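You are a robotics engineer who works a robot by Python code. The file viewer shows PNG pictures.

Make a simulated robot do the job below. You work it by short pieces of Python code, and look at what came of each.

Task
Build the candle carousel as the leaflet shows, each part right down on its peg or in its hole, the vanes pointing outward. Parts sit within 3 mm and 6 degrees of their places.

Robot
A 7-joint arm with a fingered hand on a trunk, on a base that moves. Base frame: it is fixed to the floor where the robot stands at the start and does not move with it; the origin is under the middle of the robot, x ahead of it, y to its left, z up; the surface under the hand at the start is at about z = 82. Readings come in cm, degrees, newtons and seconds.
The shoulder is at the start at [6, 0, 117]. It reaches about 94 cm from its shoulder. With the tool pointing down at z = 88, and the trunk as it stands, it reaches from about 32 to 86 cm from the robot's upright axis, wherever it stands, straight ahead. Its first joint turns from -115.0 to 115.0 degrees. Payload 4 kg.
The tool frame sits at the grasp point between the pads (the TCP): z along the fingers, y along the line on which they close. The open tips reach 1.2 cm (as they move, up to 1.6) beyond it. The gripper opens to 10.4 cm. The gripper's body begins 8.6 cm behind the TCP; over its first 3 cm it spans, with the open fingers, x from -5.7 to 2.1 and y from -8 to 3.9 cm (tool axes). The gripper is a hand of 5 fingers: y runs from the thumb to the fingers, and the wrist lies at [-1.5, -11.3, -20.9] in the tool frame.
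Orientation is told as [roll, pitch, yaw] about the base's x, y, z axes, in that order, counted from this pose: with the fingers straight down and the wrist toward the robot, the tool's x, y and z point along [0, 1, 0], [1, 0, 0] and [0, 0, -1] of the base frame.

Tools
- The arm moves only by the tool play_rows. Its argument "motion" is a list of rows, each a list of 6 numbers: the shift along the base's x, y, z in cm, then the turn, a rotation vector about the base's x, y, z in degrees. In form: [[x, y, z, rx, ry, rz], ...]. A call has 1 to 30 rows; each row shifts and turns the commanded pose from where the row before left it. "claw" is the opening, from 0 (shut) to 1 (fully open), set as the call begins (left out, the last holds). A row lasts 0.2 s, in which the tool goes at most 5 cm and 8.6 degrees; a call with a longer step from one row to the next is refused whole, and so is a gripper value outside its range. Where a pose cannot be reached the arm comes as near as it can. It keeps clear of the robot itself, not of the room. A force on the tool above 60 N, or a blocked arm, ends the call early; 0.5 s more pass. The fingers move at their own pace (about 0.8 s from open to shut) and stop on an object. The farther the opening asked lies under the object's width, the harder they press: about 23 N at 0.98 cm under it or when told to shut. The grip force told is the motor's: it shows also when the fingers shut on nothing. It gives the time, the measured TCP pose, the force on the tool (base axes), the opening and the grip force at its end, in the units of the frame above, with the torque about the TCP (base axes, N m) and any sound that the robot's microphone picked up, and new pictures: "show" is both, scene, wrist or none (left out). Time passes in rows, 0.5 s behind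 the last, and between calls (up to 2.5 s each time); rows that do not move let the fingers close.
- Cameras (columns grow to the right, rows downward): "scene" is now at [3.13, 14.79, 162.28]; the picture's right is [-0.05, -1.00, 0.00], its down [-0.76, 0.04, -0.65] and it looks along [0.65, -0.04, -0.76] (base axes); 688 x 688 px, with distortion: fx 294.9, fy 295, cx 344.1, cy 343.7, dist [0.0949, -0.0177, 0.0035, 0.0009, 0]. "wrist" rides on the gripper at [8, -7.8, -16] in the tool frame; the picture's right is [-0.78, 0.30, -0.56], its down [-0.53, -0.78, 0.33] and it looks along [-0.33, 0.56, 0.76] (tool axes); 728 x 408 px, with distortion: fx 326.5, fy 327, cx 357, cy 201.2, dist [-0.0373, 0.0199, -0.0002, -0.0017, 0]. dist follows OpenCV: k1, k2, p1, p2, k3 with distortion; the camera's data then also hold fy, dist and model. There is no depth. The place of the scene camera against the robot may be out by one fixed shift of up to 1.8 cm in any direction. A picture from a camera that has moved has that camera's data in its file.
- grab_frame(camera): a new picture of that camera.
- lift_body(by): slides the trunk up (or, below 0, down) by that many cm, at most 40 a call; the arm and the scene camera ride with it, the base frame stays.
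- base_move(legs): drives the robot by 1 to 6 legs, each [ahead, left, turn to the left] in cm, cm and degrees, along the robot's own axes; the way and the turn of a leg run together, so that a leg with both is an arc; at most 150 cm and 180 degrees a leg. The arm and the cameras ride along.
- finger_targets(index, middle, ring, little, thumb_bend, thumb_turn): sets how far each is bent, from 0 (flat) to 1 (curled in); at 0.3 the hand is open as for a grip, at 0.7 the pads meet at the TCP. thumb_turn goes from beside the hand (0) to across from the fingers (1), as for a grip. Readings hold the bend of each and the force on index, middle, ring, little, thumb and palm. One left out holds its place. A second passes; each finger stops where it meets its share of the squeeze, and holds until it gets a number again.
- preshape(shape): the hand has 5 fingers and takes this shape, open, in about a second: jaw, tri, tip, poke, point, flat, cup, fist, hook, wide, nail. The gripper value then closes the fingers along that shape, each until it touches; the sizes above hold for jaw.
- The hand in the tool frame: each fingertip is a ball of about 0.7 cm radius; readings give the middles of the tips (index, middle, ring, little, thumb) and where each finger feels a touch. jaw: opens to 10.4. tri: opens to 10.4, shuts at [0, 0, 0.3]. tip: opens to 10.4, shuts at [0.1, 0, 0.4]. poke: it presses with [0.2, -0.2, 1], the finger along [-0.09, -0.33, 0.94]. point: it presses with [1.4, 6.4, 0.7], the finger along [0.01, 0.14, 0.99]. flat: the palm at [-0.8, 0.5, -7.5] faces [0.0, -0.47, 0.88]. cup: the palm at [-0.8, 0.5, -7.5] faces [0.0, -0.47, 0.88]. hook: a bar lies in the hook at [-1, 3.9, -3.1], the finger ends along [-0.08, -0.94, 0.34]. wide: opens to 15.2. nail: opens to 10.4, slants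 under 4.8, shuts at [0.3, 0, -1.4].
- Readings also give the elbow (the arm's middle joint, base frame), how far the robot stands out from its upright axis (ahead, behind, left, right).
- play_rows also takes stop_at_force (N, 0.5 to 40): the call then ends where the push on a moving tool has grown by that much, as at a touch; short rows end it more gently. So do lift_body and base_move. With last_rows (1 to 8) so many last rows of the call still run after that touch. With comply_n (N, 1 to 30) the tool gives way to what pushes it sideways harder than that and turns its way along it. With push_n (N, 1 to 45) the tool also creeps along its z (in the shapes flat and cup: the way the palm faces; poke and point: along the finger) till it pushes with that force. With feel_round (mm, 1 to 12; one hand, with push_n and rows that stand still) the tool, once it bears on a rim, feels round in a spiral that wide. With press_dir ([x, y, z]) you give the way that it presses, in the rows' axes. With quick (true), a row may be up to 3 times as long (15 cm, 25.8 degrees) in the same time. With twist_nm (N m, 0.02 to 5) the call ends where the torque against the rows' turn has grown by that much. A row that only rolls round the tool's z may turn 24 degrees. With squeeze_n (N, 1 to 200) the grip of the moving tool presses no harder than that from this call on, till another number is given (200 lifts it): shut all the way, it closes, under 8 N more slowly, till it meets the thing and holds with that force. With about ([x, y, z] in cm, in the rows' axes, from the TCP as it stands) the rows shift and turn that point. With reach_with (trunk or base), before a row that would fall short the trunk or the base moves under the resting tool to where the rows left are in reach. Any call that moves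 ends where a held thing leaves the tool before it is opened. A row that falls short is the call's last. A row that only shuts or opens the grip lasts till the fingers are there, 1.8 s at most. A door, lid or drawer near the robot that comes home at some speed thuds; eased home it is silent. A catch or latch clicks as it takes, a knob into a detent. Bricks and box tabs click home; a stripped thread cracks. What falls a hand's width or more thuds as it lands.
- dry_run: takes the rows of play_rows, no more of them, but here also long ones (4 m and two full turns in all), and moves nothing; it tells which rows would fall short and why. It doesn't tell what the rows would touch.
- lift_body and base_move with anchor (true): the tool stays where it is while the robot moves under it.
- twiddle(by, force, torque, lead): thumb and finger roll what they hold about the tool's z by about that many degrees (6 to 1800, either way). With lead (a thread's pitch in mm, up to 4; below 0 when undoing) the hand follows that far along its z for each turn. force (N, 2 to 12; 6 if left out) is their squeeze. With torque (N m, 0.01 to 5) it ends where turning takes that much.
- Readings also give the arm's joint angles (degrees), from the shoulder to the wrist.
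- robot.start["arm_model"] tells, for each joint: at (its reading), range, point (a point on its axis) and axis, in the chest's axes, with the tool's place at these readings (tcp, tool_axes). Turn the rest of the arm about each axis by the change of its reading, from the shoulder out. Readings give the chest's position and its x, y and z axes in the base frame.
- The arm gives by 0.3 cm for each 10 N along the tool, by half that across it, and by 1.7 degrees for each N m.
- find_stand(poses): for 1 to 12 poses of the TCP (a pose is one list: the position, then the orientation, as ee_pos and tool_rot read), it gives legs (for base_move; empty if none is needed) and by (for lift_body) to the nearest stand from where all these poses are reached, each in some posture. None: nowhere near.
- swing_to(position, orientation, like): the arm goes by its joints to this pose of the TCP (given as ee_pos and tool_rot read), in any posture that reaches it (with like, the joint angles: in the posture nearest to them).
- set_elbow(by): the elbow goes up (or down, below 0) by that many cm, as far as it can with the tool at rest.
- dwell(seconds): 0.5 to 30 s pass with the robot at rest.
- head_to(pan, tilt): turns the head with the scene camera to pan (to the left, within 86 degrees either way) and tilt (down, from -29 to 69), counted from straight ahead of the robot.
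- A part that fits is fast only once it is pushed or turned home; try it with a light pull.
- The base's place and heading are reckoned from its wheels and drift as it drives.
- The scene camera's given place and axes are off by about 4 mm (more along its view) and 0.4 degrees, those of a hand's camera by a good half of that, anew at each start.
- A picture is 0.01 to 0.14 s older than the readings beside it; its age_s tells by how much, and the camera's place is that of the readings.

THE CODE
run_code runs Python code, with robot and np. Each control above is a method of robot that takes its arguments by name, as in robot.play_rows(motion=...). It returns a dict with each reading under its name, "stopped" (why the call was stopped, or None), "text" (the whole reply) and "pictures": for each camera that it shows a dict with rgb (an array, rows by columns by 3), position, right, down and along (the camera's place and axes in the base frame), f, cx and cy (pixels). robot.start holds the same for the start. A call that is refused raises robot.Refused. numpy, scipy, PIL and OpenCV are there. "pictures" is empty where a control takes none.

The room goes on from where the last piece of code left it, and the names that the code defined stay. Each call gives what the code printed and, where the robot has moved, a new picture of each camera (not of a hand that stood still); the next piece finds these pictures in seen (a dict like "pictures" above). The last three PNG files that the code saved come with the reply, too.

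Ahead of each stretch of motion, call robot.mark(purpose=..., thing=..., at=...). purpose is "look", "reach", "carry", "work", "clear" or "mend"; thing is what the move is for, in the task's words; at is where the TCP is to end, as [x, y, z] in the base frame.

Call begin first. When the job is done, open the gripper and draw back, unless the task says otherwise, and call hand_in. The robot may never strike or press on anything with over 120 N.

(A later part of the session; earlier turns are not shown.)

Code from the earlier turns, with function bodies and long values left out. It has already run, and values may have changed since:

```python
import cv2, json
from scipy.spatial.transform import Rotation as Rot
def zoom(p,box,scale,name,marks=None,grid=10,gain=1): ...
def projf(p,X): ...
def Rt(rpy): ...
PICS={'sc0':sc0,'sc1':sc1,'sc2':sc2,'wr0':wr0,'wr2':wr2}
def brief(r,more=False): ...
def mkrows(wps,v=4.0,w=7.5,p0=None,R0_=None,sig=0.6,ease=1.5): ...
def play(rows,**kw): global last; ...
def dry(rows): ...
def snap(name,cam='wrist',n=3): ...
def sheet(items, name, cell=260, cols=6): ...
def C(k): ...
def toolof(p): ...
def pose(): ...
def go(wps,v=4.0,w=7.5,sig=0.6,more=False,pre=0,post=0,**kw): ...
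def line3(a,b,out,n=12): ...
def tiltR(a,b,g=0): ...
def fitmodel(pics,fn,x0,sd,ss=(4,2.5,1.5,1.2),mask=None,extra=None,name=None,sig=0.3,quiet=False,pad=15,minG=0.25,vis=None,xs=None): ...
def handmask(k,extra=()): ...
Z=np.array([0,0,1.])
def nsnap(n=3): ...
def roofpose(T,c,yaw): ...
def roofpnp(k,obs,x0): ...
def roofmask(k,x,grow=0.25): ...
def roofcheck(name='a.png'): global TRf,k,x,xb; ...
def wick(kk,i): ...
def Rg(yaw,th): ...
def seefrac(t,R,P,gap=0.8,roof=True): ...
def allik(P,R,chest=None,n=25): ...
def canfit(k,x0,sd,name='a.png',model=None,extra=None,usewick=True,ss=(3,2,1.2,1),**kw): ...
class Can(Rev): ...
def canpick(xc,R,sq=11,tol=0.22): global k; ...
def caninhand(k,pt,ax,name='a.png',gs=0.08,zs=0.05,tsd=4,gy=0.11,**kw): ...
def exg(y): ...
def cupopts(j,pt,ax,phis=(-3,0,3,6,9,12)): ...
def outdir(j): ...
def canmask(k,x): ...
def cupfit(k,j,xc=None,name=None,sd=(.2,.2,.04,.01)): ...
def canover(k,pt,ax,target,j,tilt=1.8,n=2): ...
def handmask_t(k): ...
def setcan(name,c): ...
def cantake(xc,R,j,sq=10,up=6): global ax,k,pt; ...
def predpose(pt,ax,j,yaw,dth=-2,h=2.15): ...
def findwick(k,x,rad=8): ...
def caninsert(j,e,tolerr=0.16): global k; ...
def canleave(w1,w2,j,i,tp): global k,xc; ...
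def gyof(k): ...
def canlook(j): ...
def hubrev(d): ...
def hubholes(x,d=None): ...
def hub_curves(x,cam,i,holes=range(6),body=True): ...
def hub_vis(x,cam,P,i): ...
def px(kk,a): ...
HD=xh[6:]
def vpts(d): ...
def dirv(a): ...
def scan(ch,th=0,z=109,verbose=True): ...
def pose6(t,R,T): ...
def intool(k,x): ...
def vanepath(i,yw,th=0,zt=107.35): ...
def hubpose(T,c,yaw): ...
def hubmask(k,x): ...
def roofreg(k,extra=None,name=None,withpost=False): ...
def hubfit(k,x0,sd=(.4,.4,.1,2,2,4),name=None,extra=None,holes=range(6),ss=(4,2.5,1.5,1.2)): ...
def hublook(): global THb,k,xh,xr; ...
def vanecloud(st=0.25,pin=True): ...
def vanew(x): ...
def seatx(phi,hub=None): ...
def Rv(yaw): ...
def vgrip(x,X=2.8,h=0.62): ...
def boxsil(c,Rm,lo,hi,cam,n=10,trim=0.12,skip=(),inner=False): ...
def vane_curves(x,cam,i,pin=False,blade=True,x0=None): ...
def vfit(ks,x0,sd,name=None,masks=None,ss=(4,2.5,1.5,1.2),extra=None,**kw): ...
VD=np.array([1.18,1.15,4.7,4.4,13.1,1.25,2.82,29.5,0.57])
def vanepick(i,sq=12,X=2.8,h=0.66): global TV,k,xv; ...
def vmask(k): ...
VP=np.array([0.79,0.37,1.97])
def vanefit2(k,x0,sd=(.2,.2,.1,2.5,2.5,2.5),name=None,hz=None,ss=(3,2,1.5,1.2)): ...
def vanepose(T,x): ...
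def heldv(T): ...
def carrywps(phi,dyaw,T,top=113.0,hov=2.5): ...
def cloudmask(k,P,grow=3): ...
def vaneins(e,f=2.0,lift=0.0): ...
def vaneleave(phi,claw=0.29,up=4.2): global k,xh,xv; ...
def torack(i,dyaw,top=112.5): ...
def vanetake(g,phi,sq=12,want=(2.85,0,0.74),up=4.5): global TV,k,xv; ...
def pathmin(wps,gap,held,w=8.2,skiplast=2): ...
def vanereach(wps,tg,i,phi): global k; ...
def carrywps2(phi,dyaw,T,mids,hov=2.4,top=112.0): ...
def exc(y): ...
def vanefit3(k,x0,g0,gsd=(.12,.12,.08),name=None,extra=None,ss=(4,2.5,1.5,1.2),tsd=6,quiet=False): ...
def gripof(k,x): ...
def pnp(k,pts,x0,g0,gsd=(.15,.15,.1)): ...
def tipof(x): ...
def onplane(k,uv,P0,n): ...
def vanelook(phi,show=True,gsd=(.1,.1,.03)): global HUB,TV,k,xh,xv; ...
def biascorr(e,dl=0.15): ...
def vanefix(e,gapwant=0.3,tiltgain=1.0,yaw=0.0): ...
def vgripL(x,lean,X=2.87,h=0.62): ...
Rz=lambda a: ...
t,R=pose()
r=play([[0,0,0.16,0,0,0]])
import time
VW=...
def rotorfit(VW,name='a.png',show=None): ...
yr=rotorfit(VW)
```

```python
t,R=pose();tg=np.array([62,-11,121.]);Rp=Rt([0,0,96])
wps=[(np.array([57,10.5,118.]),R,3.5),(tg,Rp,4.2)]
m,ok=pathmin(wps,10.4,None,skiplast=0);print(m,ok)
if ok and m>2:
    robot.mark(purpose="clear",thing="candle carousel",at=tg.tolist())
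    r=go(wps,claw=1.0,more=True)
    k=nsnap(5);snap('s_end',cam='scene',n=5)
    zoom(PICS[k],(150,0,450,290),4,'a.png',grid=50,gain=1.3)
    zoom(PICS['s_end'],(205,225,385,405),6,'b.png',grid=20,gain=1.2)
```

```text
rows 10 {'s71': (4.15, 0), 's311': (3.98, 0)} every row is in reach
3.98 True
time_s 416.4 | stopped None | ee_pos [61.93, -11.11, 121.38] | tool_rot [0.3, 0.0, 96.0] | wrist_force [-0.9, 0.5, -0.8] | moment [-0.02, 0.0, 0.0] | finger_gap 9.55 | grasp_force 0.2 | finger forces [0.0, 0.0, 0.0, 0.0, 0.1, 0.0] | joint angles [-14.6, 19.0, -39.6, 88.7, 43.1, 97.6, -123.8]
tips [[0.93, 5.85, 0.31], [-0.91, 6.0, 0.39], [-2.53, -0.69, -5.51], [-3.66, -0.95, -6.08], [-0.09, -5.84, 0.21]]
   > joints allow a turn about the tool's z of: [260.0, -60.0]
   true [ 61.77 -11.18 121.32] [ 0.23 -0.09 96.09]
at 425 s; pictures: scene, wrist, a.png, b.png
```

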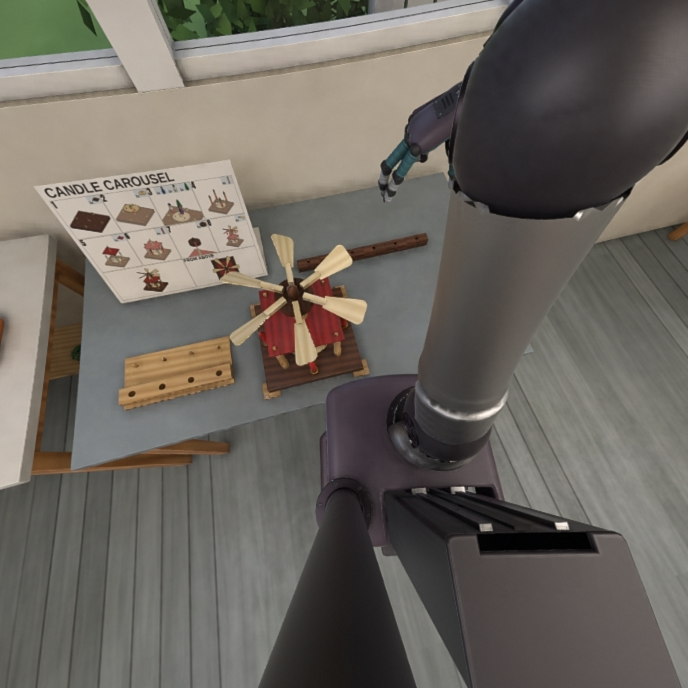

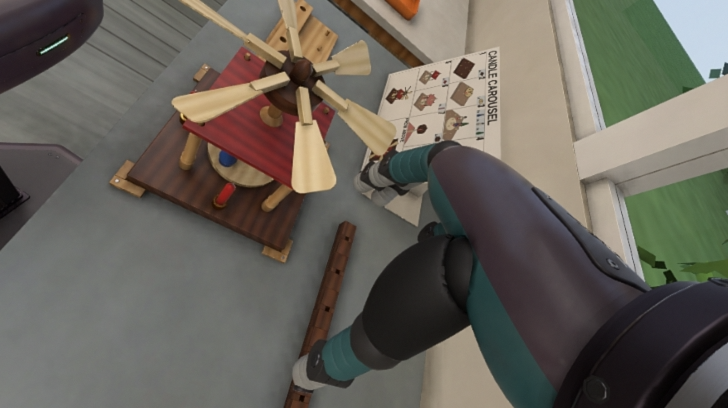

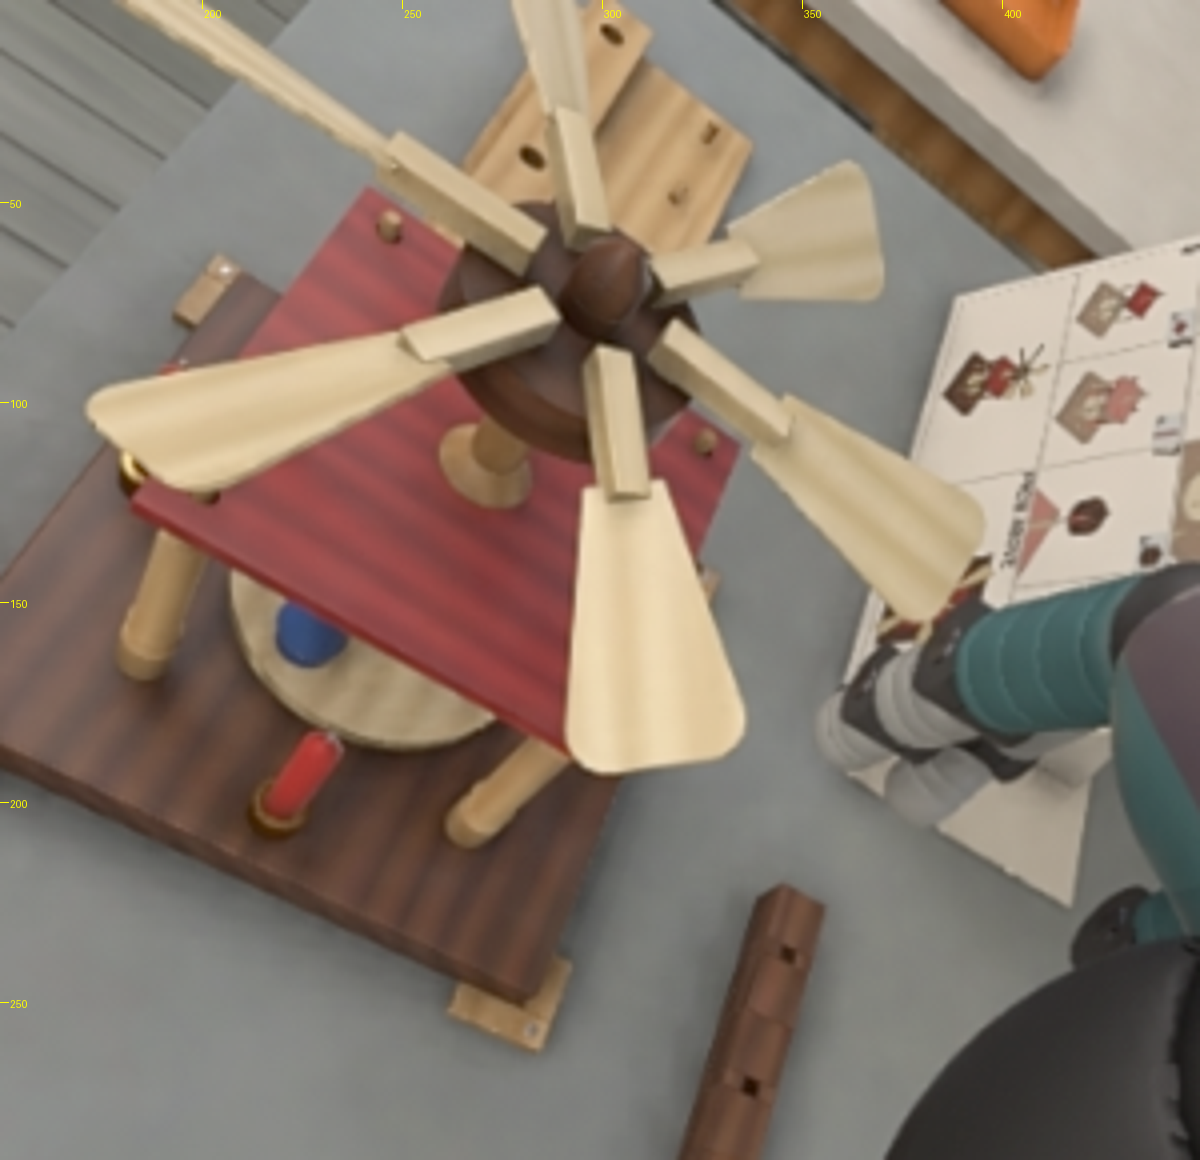

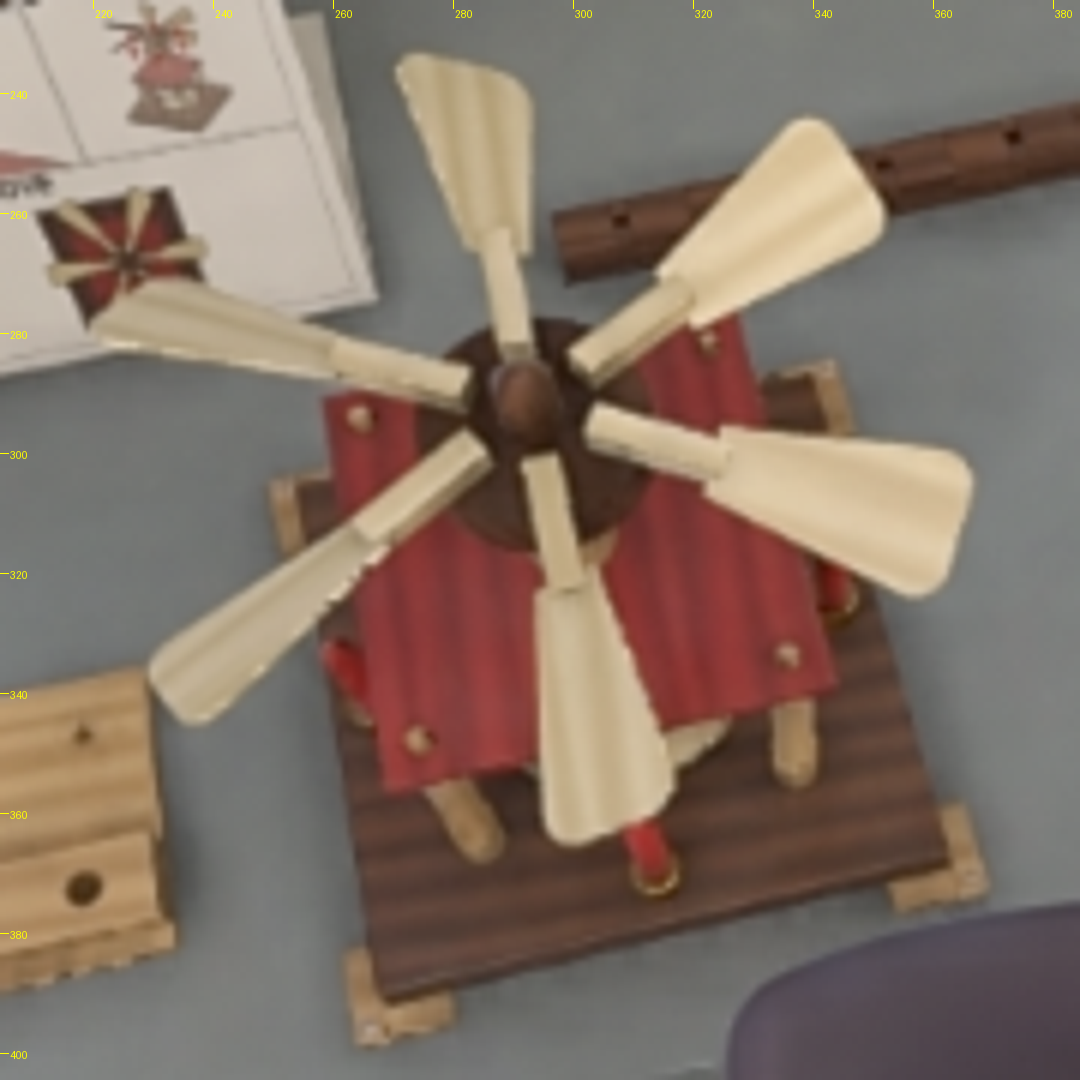

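```python
k2=nsnap(8)
zoom(PICS[k2],(245,30,345,135),10,'a.png',grid=20,gain=1.5)
a=PICS[k]['rgb'].astype(float)[0:200,160:400];b=PICS[k2]['rgb'].astype(float)[0:200,160:400]
print('mean abs diff',np.abs(a-b).mean(),'p99.9',np.percentile(np.abs(a-b),99.9))
# overlay of the seated model on the slanted view
p=C(k2);pts=[]
for j in range(6):
    x=seatx(10.1+60*j,np.array([50.87,13.4,104.6,0,0,10.1]));Rm=tiltR(0,0,x[5])
    pts+=[x[:3]+Rm@[X,y,z] for X in(0,4.6) for y in(-.59,.59) for z in(1.28,)]
zoom(PICS[k2],(225,15,365,140),7,'b.png',marks=projf(p,np.array(pts)),grid=20,gain=1.3)
```

```text
mean abs diff 4.959131944444445 p99.9 11.0
at 432 s; pictures: a.png, b.png
```

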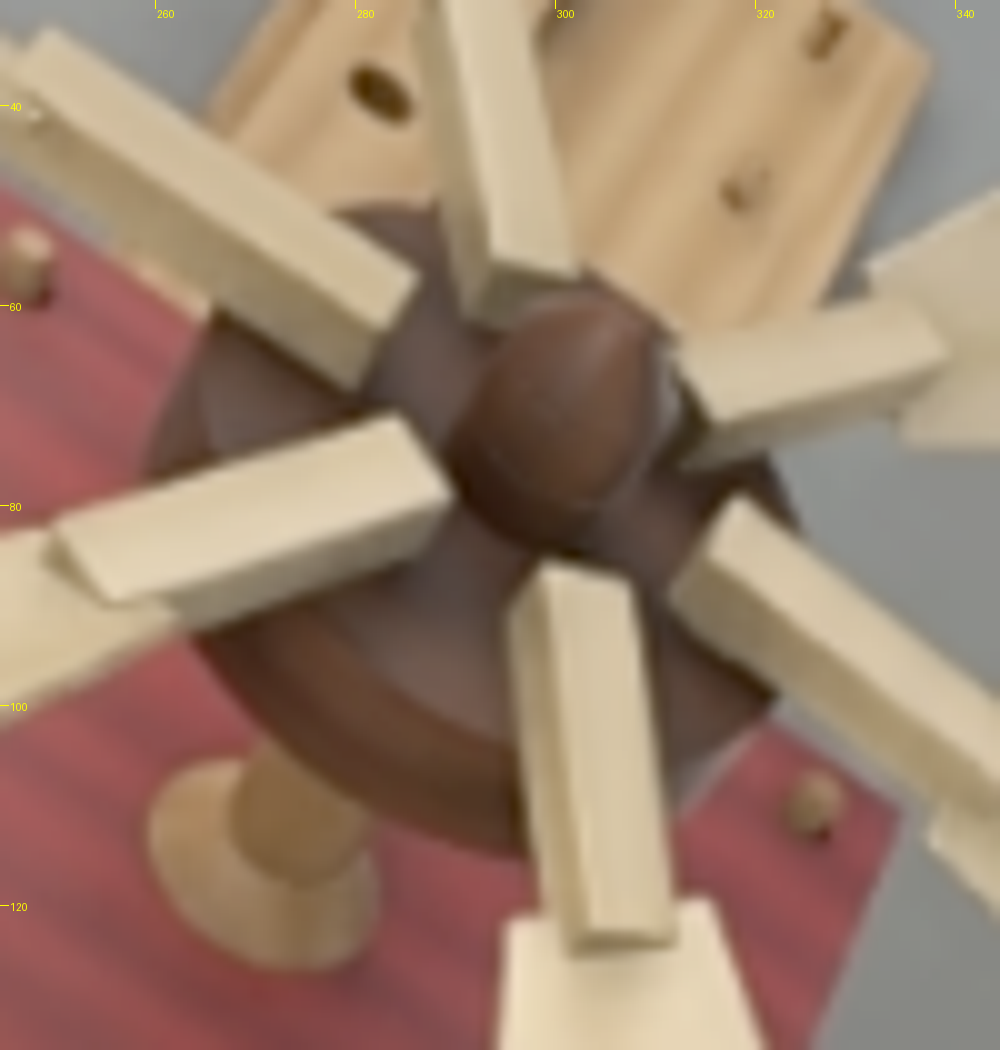

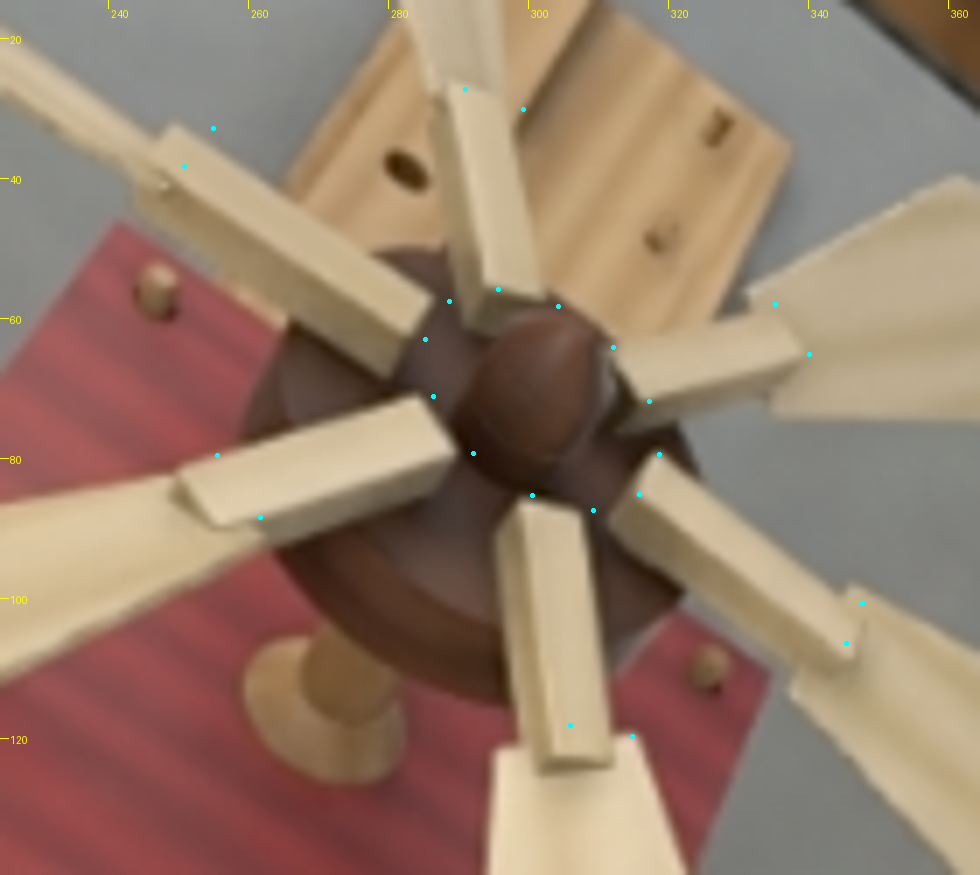

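```python
P=PICS[k2]
sheet([(P,(318,91),13,None,'11'),(P,(277,64),13,None,'191'),(P,(281,83),13,None,'251'),(P,(316,72),13,None,'71')],'b.png',cell=620,cols=2)
m=cloudmask(k2,np.concatenate([vanew(seatx(10.1+60*j)) for j in range(6)]),grow=3)
xh2=hubfit(k2,np.array([50.75,13.4,104.6,0,-0.5,10.1]),sd=(.3,.3,.2,1,1,2),extra=m,holes=[],ss=(4,2.5,1.5,1.2))
VW2={'w148':(list(yr[24:30]),[1,2,3,4],5),'w153':(list(yr[30:36]),[1,2,3,4,5],None),'w163':(list(yr[42:48]),[0,1,2,3,4,5],None),k2:(list(xh2),[0,1,2,3,4,5],None)}
yr2=rotorfit(VW2)
```

```text
fit [50.74, 13.27, 104.58, 0.47, -0.3, 10.1] 
  +- [0.04, 0.13, 0.13, 0.71, 0.86, 2.0] n 24 med 0.10
74.45084977149963
w148 [ 50.85  13.47 104.75  -0.04  -1.95  18.48]
w153 [ 50.93  13.35 104.72   0.02  -0.77  20.15]
w163 [ 50.87  13.36 104.61  -0.08  -1.     9.9 ]
w165 [ 50.74  13.24 104.58   0.14  -0.67  10.09]
vane 11 rad,tang,gap,roll,pitch,yaw [ 0.01  0.01  0.2   0.37  2.   -0.71]
vane 71 rad,tang,gap,roll,pitch,yaw [ 0.01 -0.03  0.08  0.63  2.16  0.33]
vane 131 rad,tang,gap,roll,pitch,yaw [-0.   -0.02  0.14 -0.45  1.68  0.46]
vane 191 rad,tang,gap,roll,pitch,yaw [-0.01  0.04  0.16 -0.1   0.71  0.7 ]
vane 251 rad,tang,gap,roll,pitch,yaw [-0.    0.01  0.15  0.32  1.61  0.01]
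vane 311 rad,tang,gap,roll,pitch,yaw [ 0.   -0.01  0.08  0.29  1.71 -0.62]
w,h,pin [1.16 1.13 0.75]
at 432 s; pictures: b.png, a.png
```

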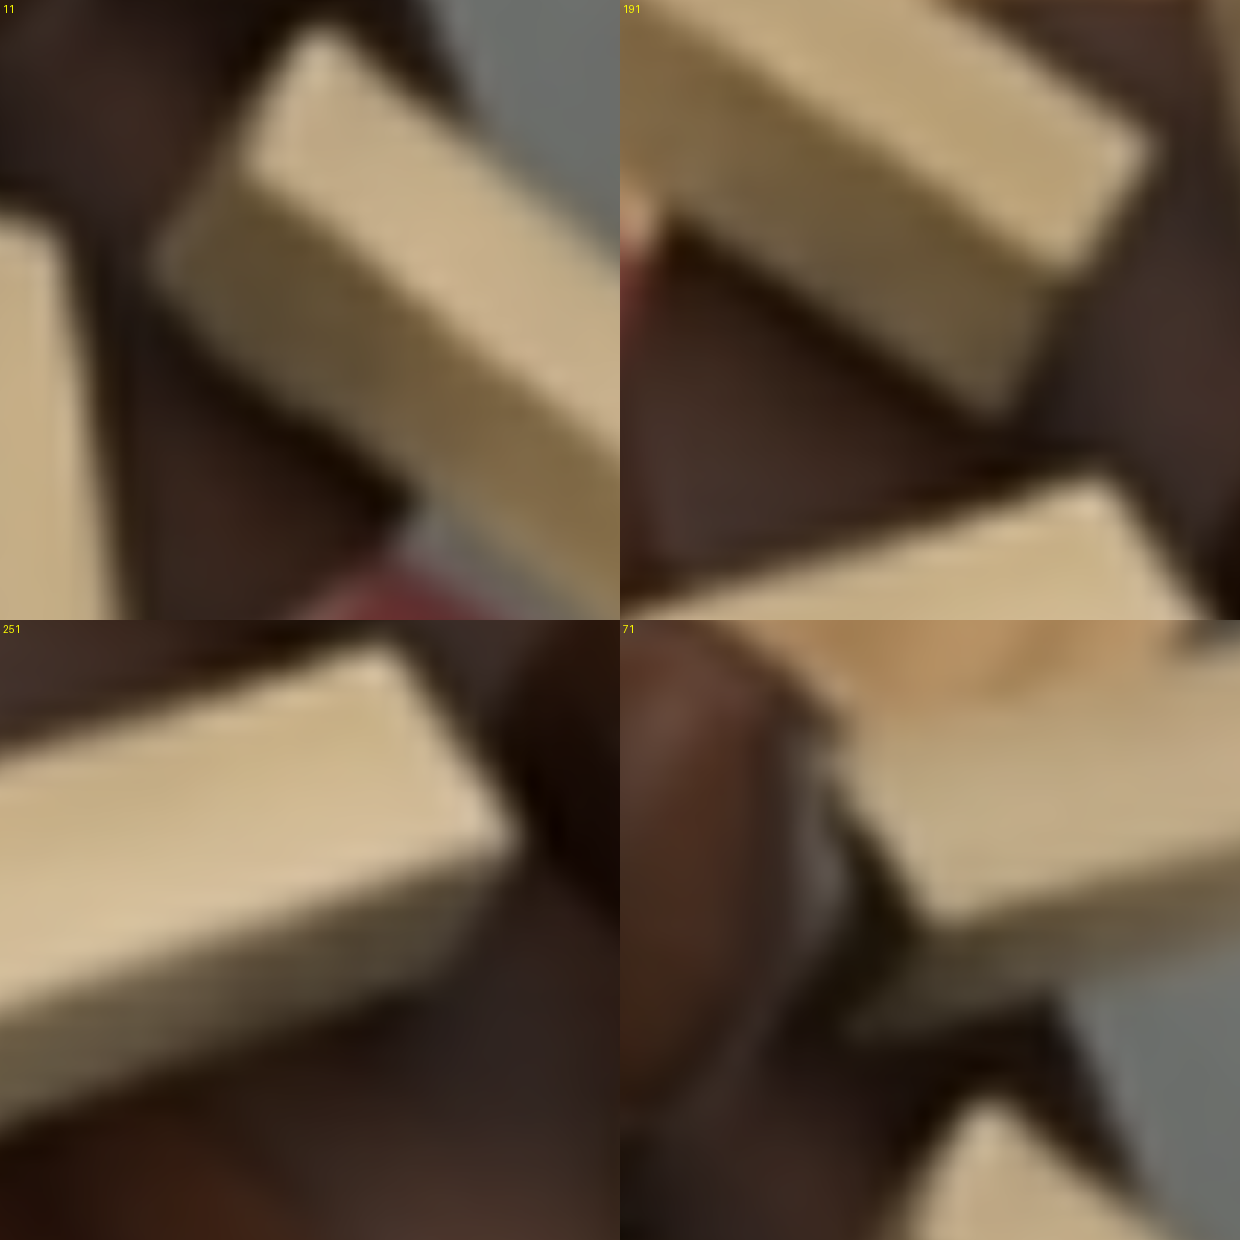

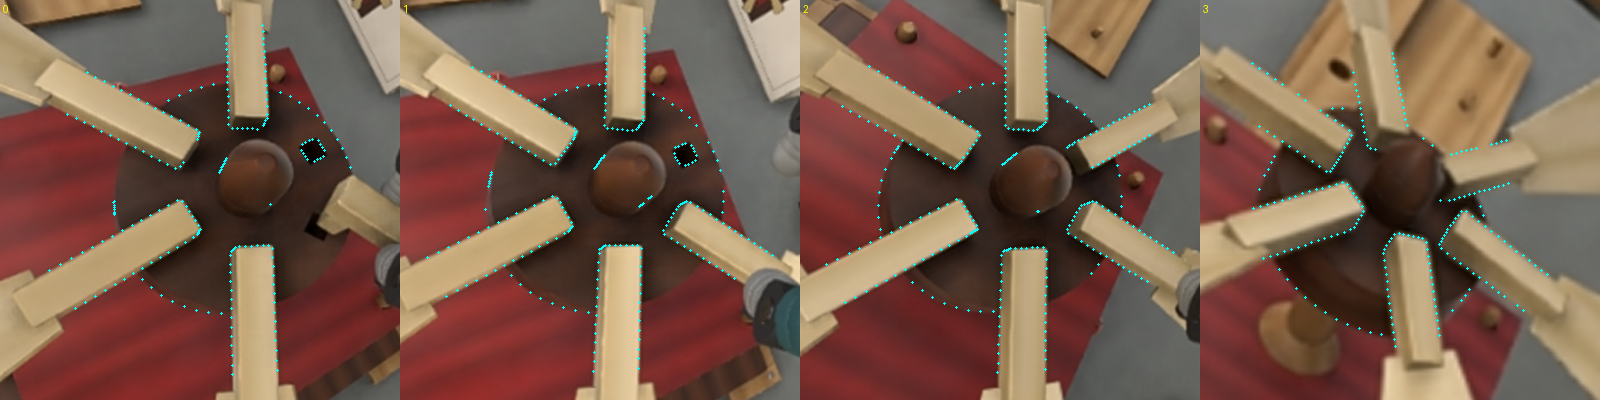

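```python
PIN=np.array([50.87,13.36,104.61+HD[1]+1.35])+3.05*dirv(10);print(PIN)
robot.mark(purpose="reach",thing="vane",at=(PIN+Z*1.0).round(1).tolist())
r=robot.preshape(shape='poke');last=r;print(r['text'][:900])
```

```text
[ 53.87  13.89 108.13]
time_s: 434.7
ee_pos: [61.78, -11.02, 121.33]
tool_rot: [0.3, 0.0, 96.0]
wrist_force: [0.4, -0.4, -0.5]
moment: [-0.02, 0.02, -0.01]
finger_gap: 0.0
grasp_force: 0.0
shape: poke
bend: [0.69, 0.92, 0.91, 0.92, 1.0, 0.91]
finger forces: [0.0, 0.0, 0.0, 0.0, 0.1, 0.1]
fingertips: [[0.21, 0.32, 0.42], [-0.89, -0.35, -4.56], [-2.47, -0.67, -4.84], [-3.66, -0.8, -5.62], [1.17, 0.13, -3.68]]
joint angles: [-14.7, 18.9, -39.5, 88.8, 43.1, 97.5, -123.7]
elbow: [34.42, -7.16, 150.22]
trunk travel left (down, up): [-75.3, 23.7]
robot x, y, heading: [16.82, -10.01, 0.0]
stands out: [53.2, 27.6, 27.6, 27.6]
chest position: [17.13, -10.2, 117.25]
chest axes: [[1.0, 0.0019, -0.0012], [-0.0019, 1.0, -0.0005], [0.0012, 0.0005, 1.0]]
head pan, tilt: [-2.9, 68.6]
at 435 s; pictures: scene, wrist
```

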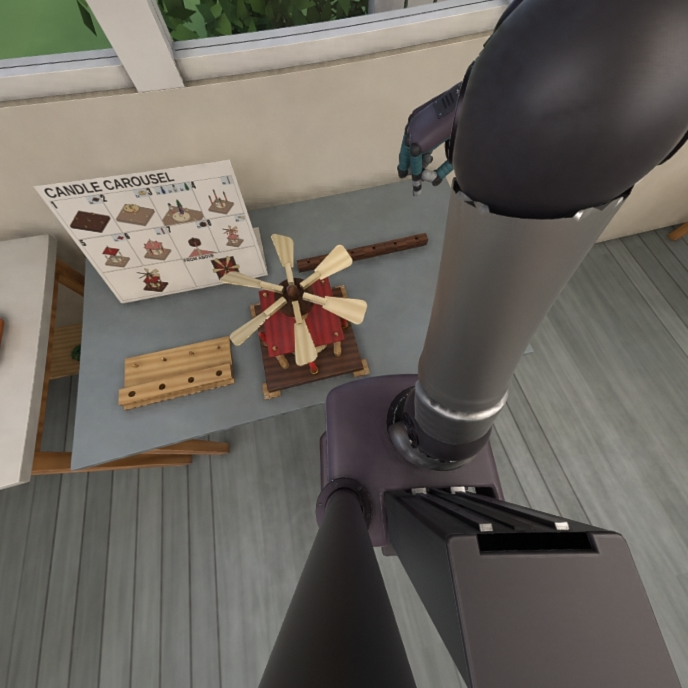

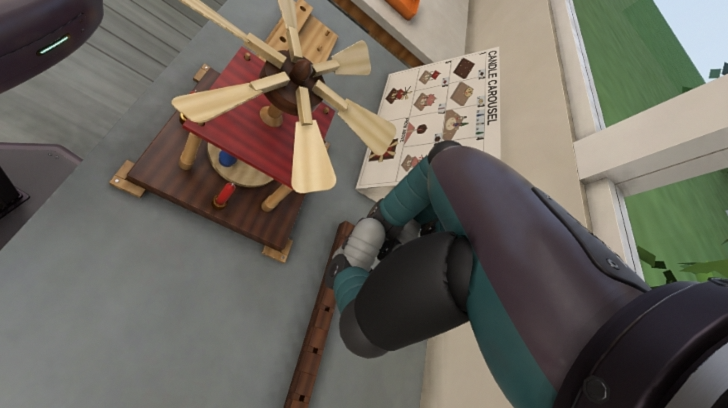

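```python
FT=np.array([0.2,0.15,1.08]);Rp=Rt([0,0,100]);tg=PIN-Rp@FT+Z*1.1
wps=[(np.array([56.5,7,117.]),Rp,4.4),(tg+Z*3.5,Rp,3.0),(tg,Rp,1.5)]
t,R=pose();rows=mkrows(wps,p0=t,R0_=R);print(tg,len(rows),dry(rows)['text'][:40])
r=go(wps,more=True)
k=nsnap(4)
m=cloudmask(k,np.concatenate([vanew(seatx(10.1+60*j)) for j in range(6)]),grow=3)
xh=hubfit(k,np.array([50.87,13.36,104.61,0,-0.7,10.1]),sd=(.2,.2,.15,1,1,2),extra=m,holes=[],ss=(4,2.5,1.5,1.2),name='b.png')
t,R=toolof(PICS[k]);top=xh[:3]+tiltR(*xh[3:6])@[3.05,0,HD[1]+1.35];e=top-(t+R@FT);print('to go',e,'rad/tang',e@dirv(10),e@dirv(100))
zoom(PICS[k],(200,150,400,330),5,'a.png',marks=projf(C(k),np.array([top,t+R@FT])),grid=20,gain=1.3)
```

```text
[ 54.1   13.78 110.31] 12 every row is in reach
fingertips at the 
time_s 437.5 | stopped None | ee_pos [54.26, 13.79, 110.08] | tool_rot [-0.1, 0.2, 99.8] | wrist_force [0.2, -0.1, 0.3] | moment [-0.02, 0.02, -0.01] | finger_gap 0.0 | grasp_force 0.1 | finger forces [0.0, 0.1, 0.1, 0.0, 0.0, 0.1] | joint angles [-41.8, 15.0, -24.4, 111.2, 50.9, 60.5, -109.8]
tips [[0.26, -0.01, 0.33], [-0.92, -0.51, -4.73], [-2.55, -0.74, -5.59], [-3.69, -0.93, -6.19], [0.58, -0.33, -4.09]]
   > joints allow a turn about the tool's z of: [50.0, -150.0]
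   true [ 54.35  13.68 110.21] [-0.17  0.18 99.84]
fit [50.82, 13.27, 104.79, 0.8, 0.22, 10.1] 
  +- [0.01, 0.02, 0.04, 0.77, 0.46, 2.0] n 44 med 0.14
to go [-0.3  -0.03 -0.82] rad/tang -0.3020039548043008 0.022688492159686525
at 437 s; pictures: scene, wrist, b.png, a.png
```

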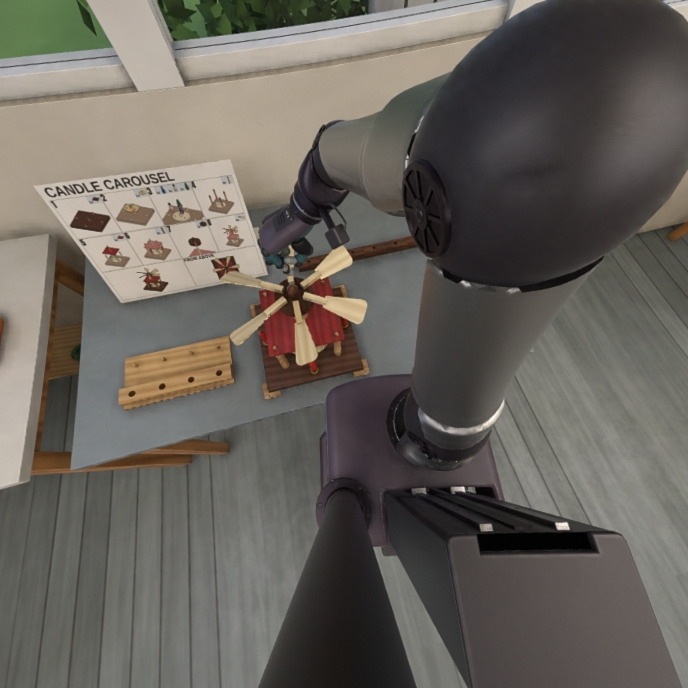

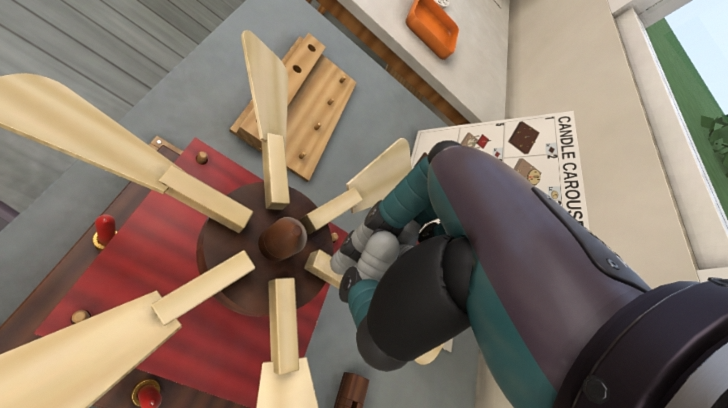

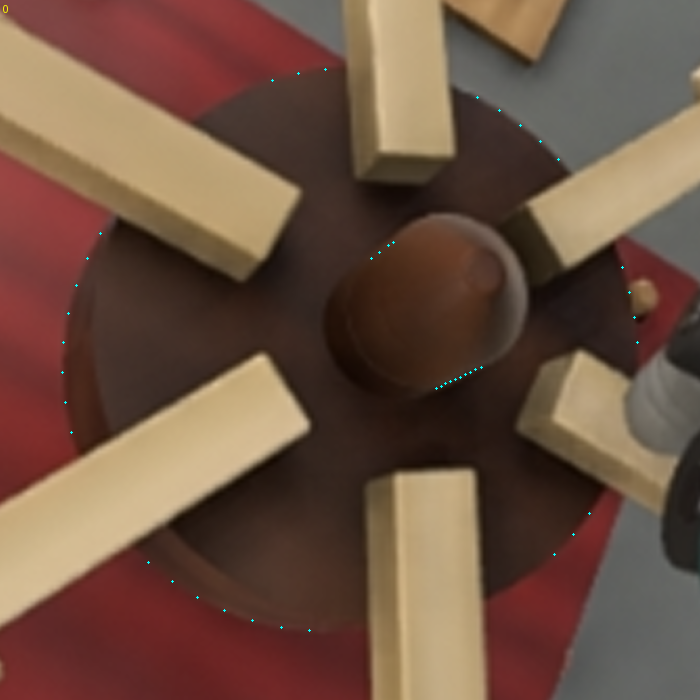

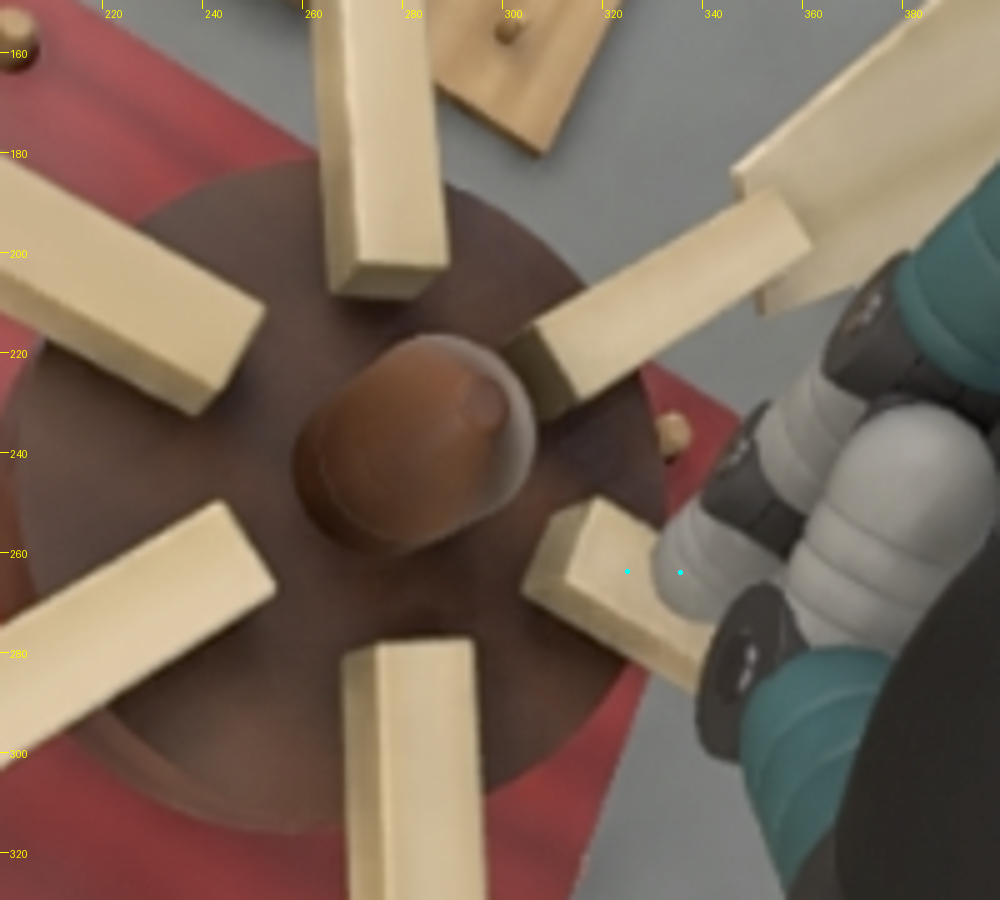

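```python
kb=k;t0,_=pose();d=-0.36*dirv(10)+0.14*dirv(100)
robot.mark(purpose="work",thing="vane",at=(t0+d+Z*-1.1).round(1).tolist())
rows=[[float(d[0]*.6),float(d[1]*.6),-0.2,0,0,0],[float(d[0]*.4),float(d[1]*.4),-0.25,0,0,0]]+[[0,0,-0.2,0,0,0]]*6
r=play(rows,stop_at_force=3.0);brief(r,True);print(pose()[0]-t0)
k=nsnap(4);kp=k
zoom(PICS[k],(200,150,400,330),5,'a.png',grid=20,gain=1.3)
```

```text
time_s 439.6 | stopped stopped in row 8: the force on the tool changed by as much as was asked; the commanded pose now lies on the row's line, as far along as the tool got | ee_pos [53.81, 14.14, 108.76] | tool_rot [-0.1, 0.2, 99.8] | wrist_force [-0.1, 0.6, 1.0] | moment [0.01, 0.0, 0.01] | finger_gap 0.0 | grasp_force 0.1 | finger forces [1.6, 0.0, 0.0, 0.0, 0.0, 0.0] | joint angles [-41.7, 15.8, -23.5, 112.6, 52.1, 58.6, -111.2]
tips [[0.2, 0.03, 0.22], [-0.92, -0.51, -4.73], [-2.55, -0.74, -5.59], [-3.69, -0.93, -6.19], [0.58, -0.33, -4.09]]
   > touch: [[0.49, 0.39, 1.11], -, -, -, -]
   > joints allow a turn about the tool's z of: [50.0, -150.0]
   > stopped in row 8: the force on the tool changed by as much as was asked; the commanded pose now lies on the row's line, as far along as the tool got
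[-0.48  0.34 -1.36]
at 440 s; pictures: scene, wrist, a.png
```

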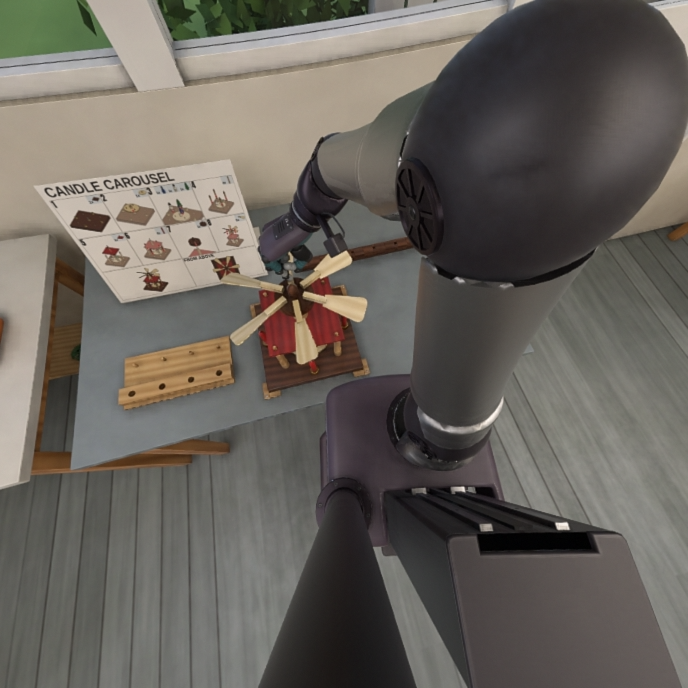

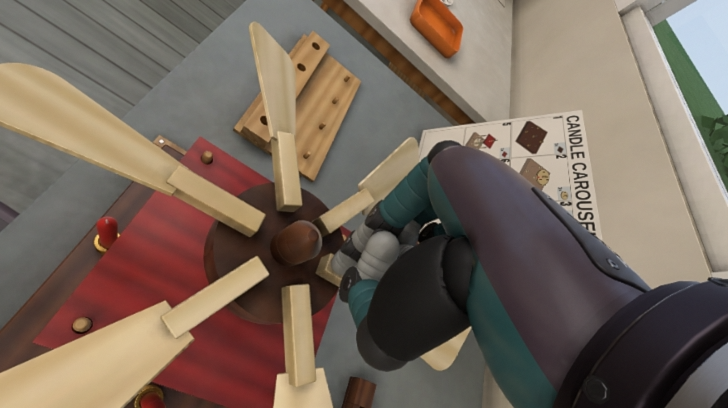

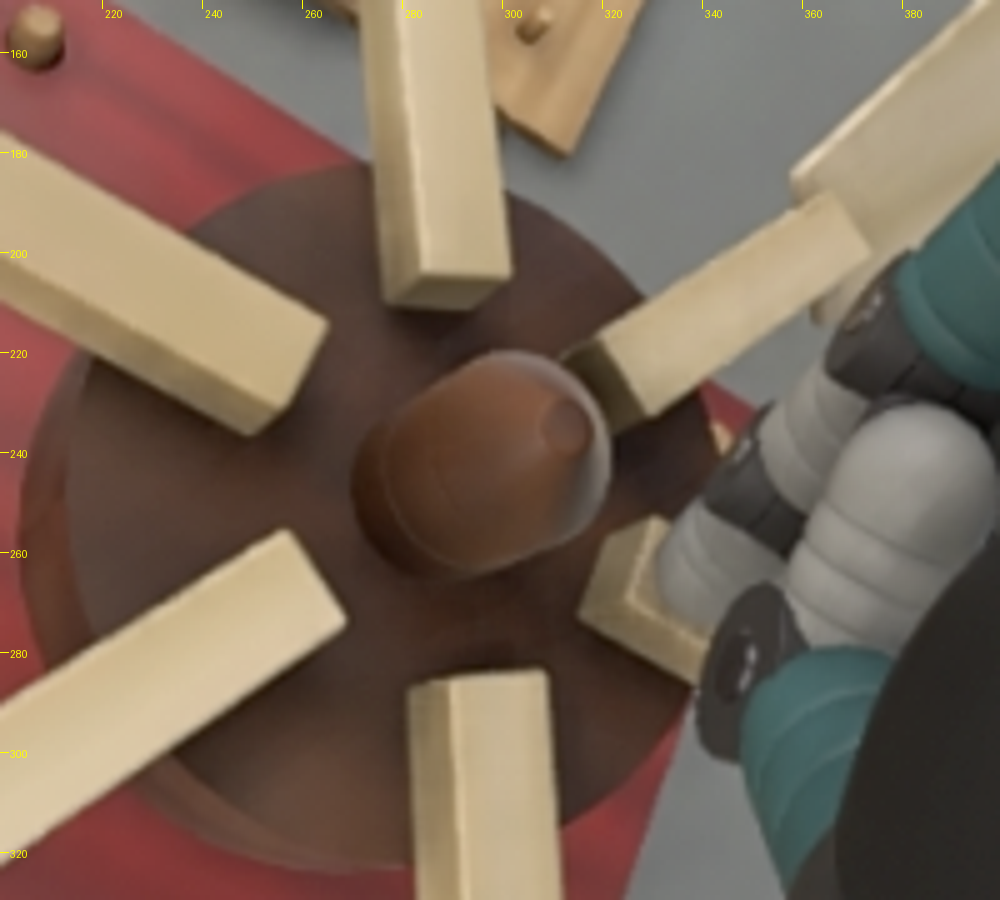

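```python
_hm=handmask
def handmask(k):
    m=_hm(k)
    if PICS[k]['tips'][1][2]<-3:
        mm=np.zeros((408,728),np.uint8);cv2.fillPoly(mm,[np.array([(327,262),(332,250),(345,228),(364,212),(430,140),(728,140),(728,408),(350,408),(336,292),(338,279),(329,272)])],1);return mm>0
    return m
m=cloudmask(kp,np.concatenate([vanew(seatx(10.1+60*j)) for j in range(6)]),grow=3)
xh3=hubfit(kp,np.array([50.9,13.36,104.61,0,1.5,10.1]),sd=(.2,.2,.15,1,1,2),extra=m,holes=[],ss=(4,2.5,1.5,1.2))
ya=rotorfit({kb:(list(xh),[0,1,2,3,4,5],None)},name='a.png')
yb=rotorfit({kp:(list(xh3),[0,1,2,3,4,5],None)},name='b.png')
```

```text
fit [50.79, 13.32, 104.65, 0.16, 1.86, 10.1] 
  +- [0.02, 0.02, 0.04, 0.73, 0.58, 2.0] n 38 med 0.12
13.173823356628418
w166 [ 50.82  13.27 104.81   0.5   -0.53   9.8 ]
vane 11 rad,tang,gap,roll,pitch,yaw [ 0.    0.    0.31 -0.12  1.3  -0.26]
vane 71 rad,tang,gap,roll,pitch,yaw [ 0.   -0.01  0.05 -0.01  1.1   0.7 ]
vane 131 rad,tang,gap,roll,pitch,yaw [ 0.   -0.01  0.13 -0.26  1.44  0.84]
vane 191 rad,tang,gap,roll,pitch,yaw [-0.   -0.    0.1  -0.12  1.25  0.61]
vane 251 rad,tang,gap,roll,pitch,yaw [ 0.01 -0.    0.21  0.13  1.03  0.27]
vane 311 rad,tang,gap,roll,pitch,yaw [ 0.    0.    0.11 -0.    1.07 -0.39]
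w,h,pin [1.16 1.09 0.77]
9.721258163452148
w167 [ 50.8   13.31 104.68  -0.69   0.72  10.6 ]
vane 11 rad,tang,gap,roll,pitch,yaw [-0.01  0.01  0.1  -0.13  0.91  0.11]
vane 71 rad,tang,gap,roll,pitch,yaw [ 0.   -0.02  0.21  0.27  1.11  0.57]
vane 131 rad,tang,gap,roll,pitch,yaw [-0.   -0.01  0.16 -0.17  1.43  0.46]
vane 191 rad,tang,gap,roll,pitch,yaw [-0.01  0.    0.1  -0.02  0.88  0.5 ]
vane 251 rad,tang,gap,roll,pitch,yaw [ 0.01 -0.    0.15 -1.03  1.07  0.21]
vane 311 rad,tang,gap,roll,pitch,yaw [ 0.02  0.    0.08 -0.02  1.54 -0.64]
w,h,pin [1.16 1.11 0.78]
at 440 s; pictures: a.png, b.png
```

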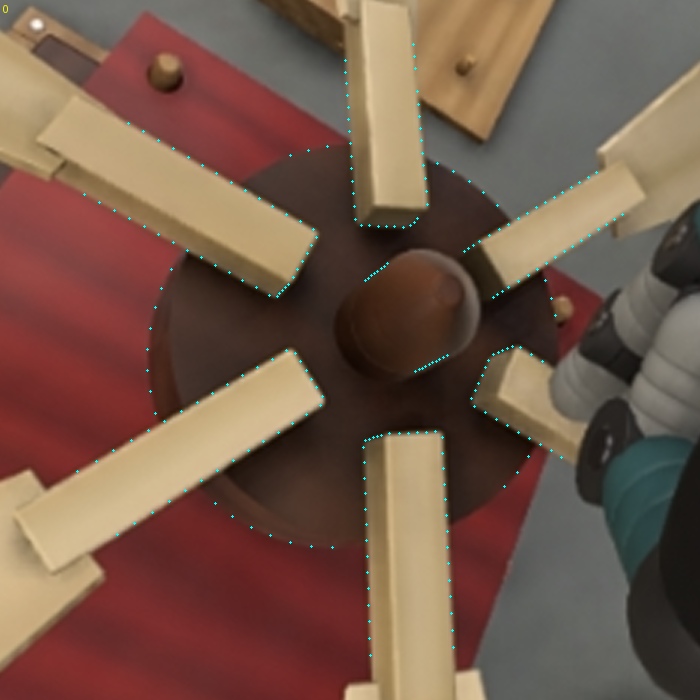

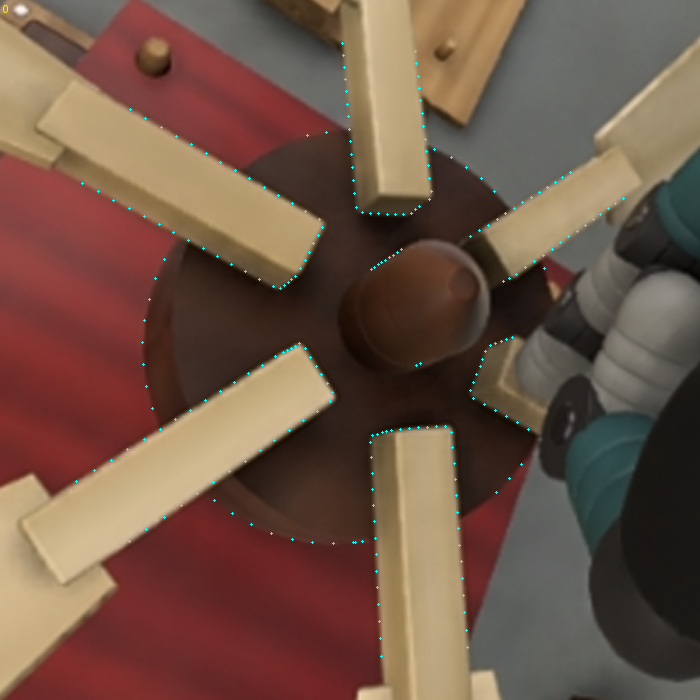

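```python
t,R=pose();tg=np.array([62,-11,121.])
robot.mark(purpose="clear",thing="candle carousel",at=tg.tolist())
r=go([(t+Z*1.5,R,1.5),(t+Z*6,R,3.2),(np.array([56.5,7,118.]),R,4.2),(tg,Rt([0,0,96]),4.2)],sig=0.5)
r=robot.preshape(shape='jaw');last=r;brief(r,True)
handmask=_hm
k3=nsnap(8);snap('s_end2',cam='scene',n=5)
zoom(PICS[k3],(100,0,420,280),3.6,'a.png',grid=50,gain=1.3)
m=cloudmask(k3,np.concatenate([vanew(seatx(10.1+60*j)) for j in range(6)]),grow=3)
xh4=hubfit(k3,np.array([50.75,13.3,104.6,0,-0.5,10.3]),sd=(.3,.3,.2,1,1,2),extra=m,holes=[],ss=(4,2.5,1.5,1.2))
yc=rotorfit({k3:(list(xh4),[0,1,2,3,4,5],None),kp:(list(yb[:6]),[0,1,2,3,4,5],None)} if False else {k3:(list(xh4),[0,1,2,3,4,5],None)},name=None)
u=projf(C(k3),yc[:3]+Z*2.5)[0]
zoom(PICS[k3],(int(u[0]-45),int(u[1]-45),int(u[0]+45),int(u[1]+45)),11,'b.png',grid=20,gain=1.5)
```

```text
time_s 442.4 | stopped None | ee_pos [61.8, -10.92, 120.92] | tool_rot [-0.1, -0.4, 96.3] | wrist_force [1.2, -0.2, 0.1] | moment [-0.02, 0.03, 0.03] | finger_gap 0.0 | grasp_force 0.0 | finger forces [0.0, 0.0, 0.0, 0.0, 0.1, 0.0] | joint angles [-14.1, 18.8, -38.7, 89.2, 43.3, 97.0, -124.1]
   > joints allow a turn about the tool's z of: [260.0, -60.0]
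   true [ 61.9  -11.04 120.99] [-0.11 -0.43 96.22]
time_s 443.3 | stopped None | ee_pos [61.83, -10.96, 120.96] | tool_rot [0.0, -0.3, 96.3] | wrist_force [0.3, -0.5, -0.6] | moment [-0.02, -0.02, 0.03] | finger_gap 9.56 | grasp_force 0.1 | finger forces [0.1, 0.1, 0.0, 0.1, 0.0, 0.0] | joint angles [-14.1, 18.9, -38.7, 89.1, 43.2, 97.1, -124.1]
tips [[0.47, 5.6, 0.43], [-1.08, 5.58, 0.48], [-2.83, 5.09, 0.23], [-4.37, 4.67, -1.4], [0.11, -5.71, 0.22]]
fit [50.84, 13.31, 104.61, 0.3, -0.25, 10.3] 
  +- [0.04, 0.14, 0.13, 0.67, 0.85, 2.0] n 22 med 0.10
8.394191026687622
w168 [ 50.83  13.31 104.62   0.42  -0.44  10.1 ]
vane 11 rad,tang,gap,roll,pitch,yaw [-0.    0.    0.08 -0.06  1.74 -1.07]
vane 71 rad,tang,gap,roll,pitch,yaw [ 0.   -0.   -0.02  0.05  1.21 -0.41]
vane 131 rad,tang,gap,roll,pitch,yaw [ 0.    0.    0.11 -0.21  1.37  0.55]
vane 191 rad,tang,gap,roll,pitch,yaw [ 0.01  0.    0.11 -0.02  1.41  0.9 ]
vane 251 rad,tang,gap,roll,pitch,yaw [-0.    0.    0.14  0.23  1.12  0.46]
vane 311 rad,tang,gap,roll,pitch,yaw [ 0.   -0.    0.09 -0.23  1.29 -0.97]
w,h,pin [1.16 1.12 0.76]
at 443 s; pictures: scene, wrist, a.png, b.png
```

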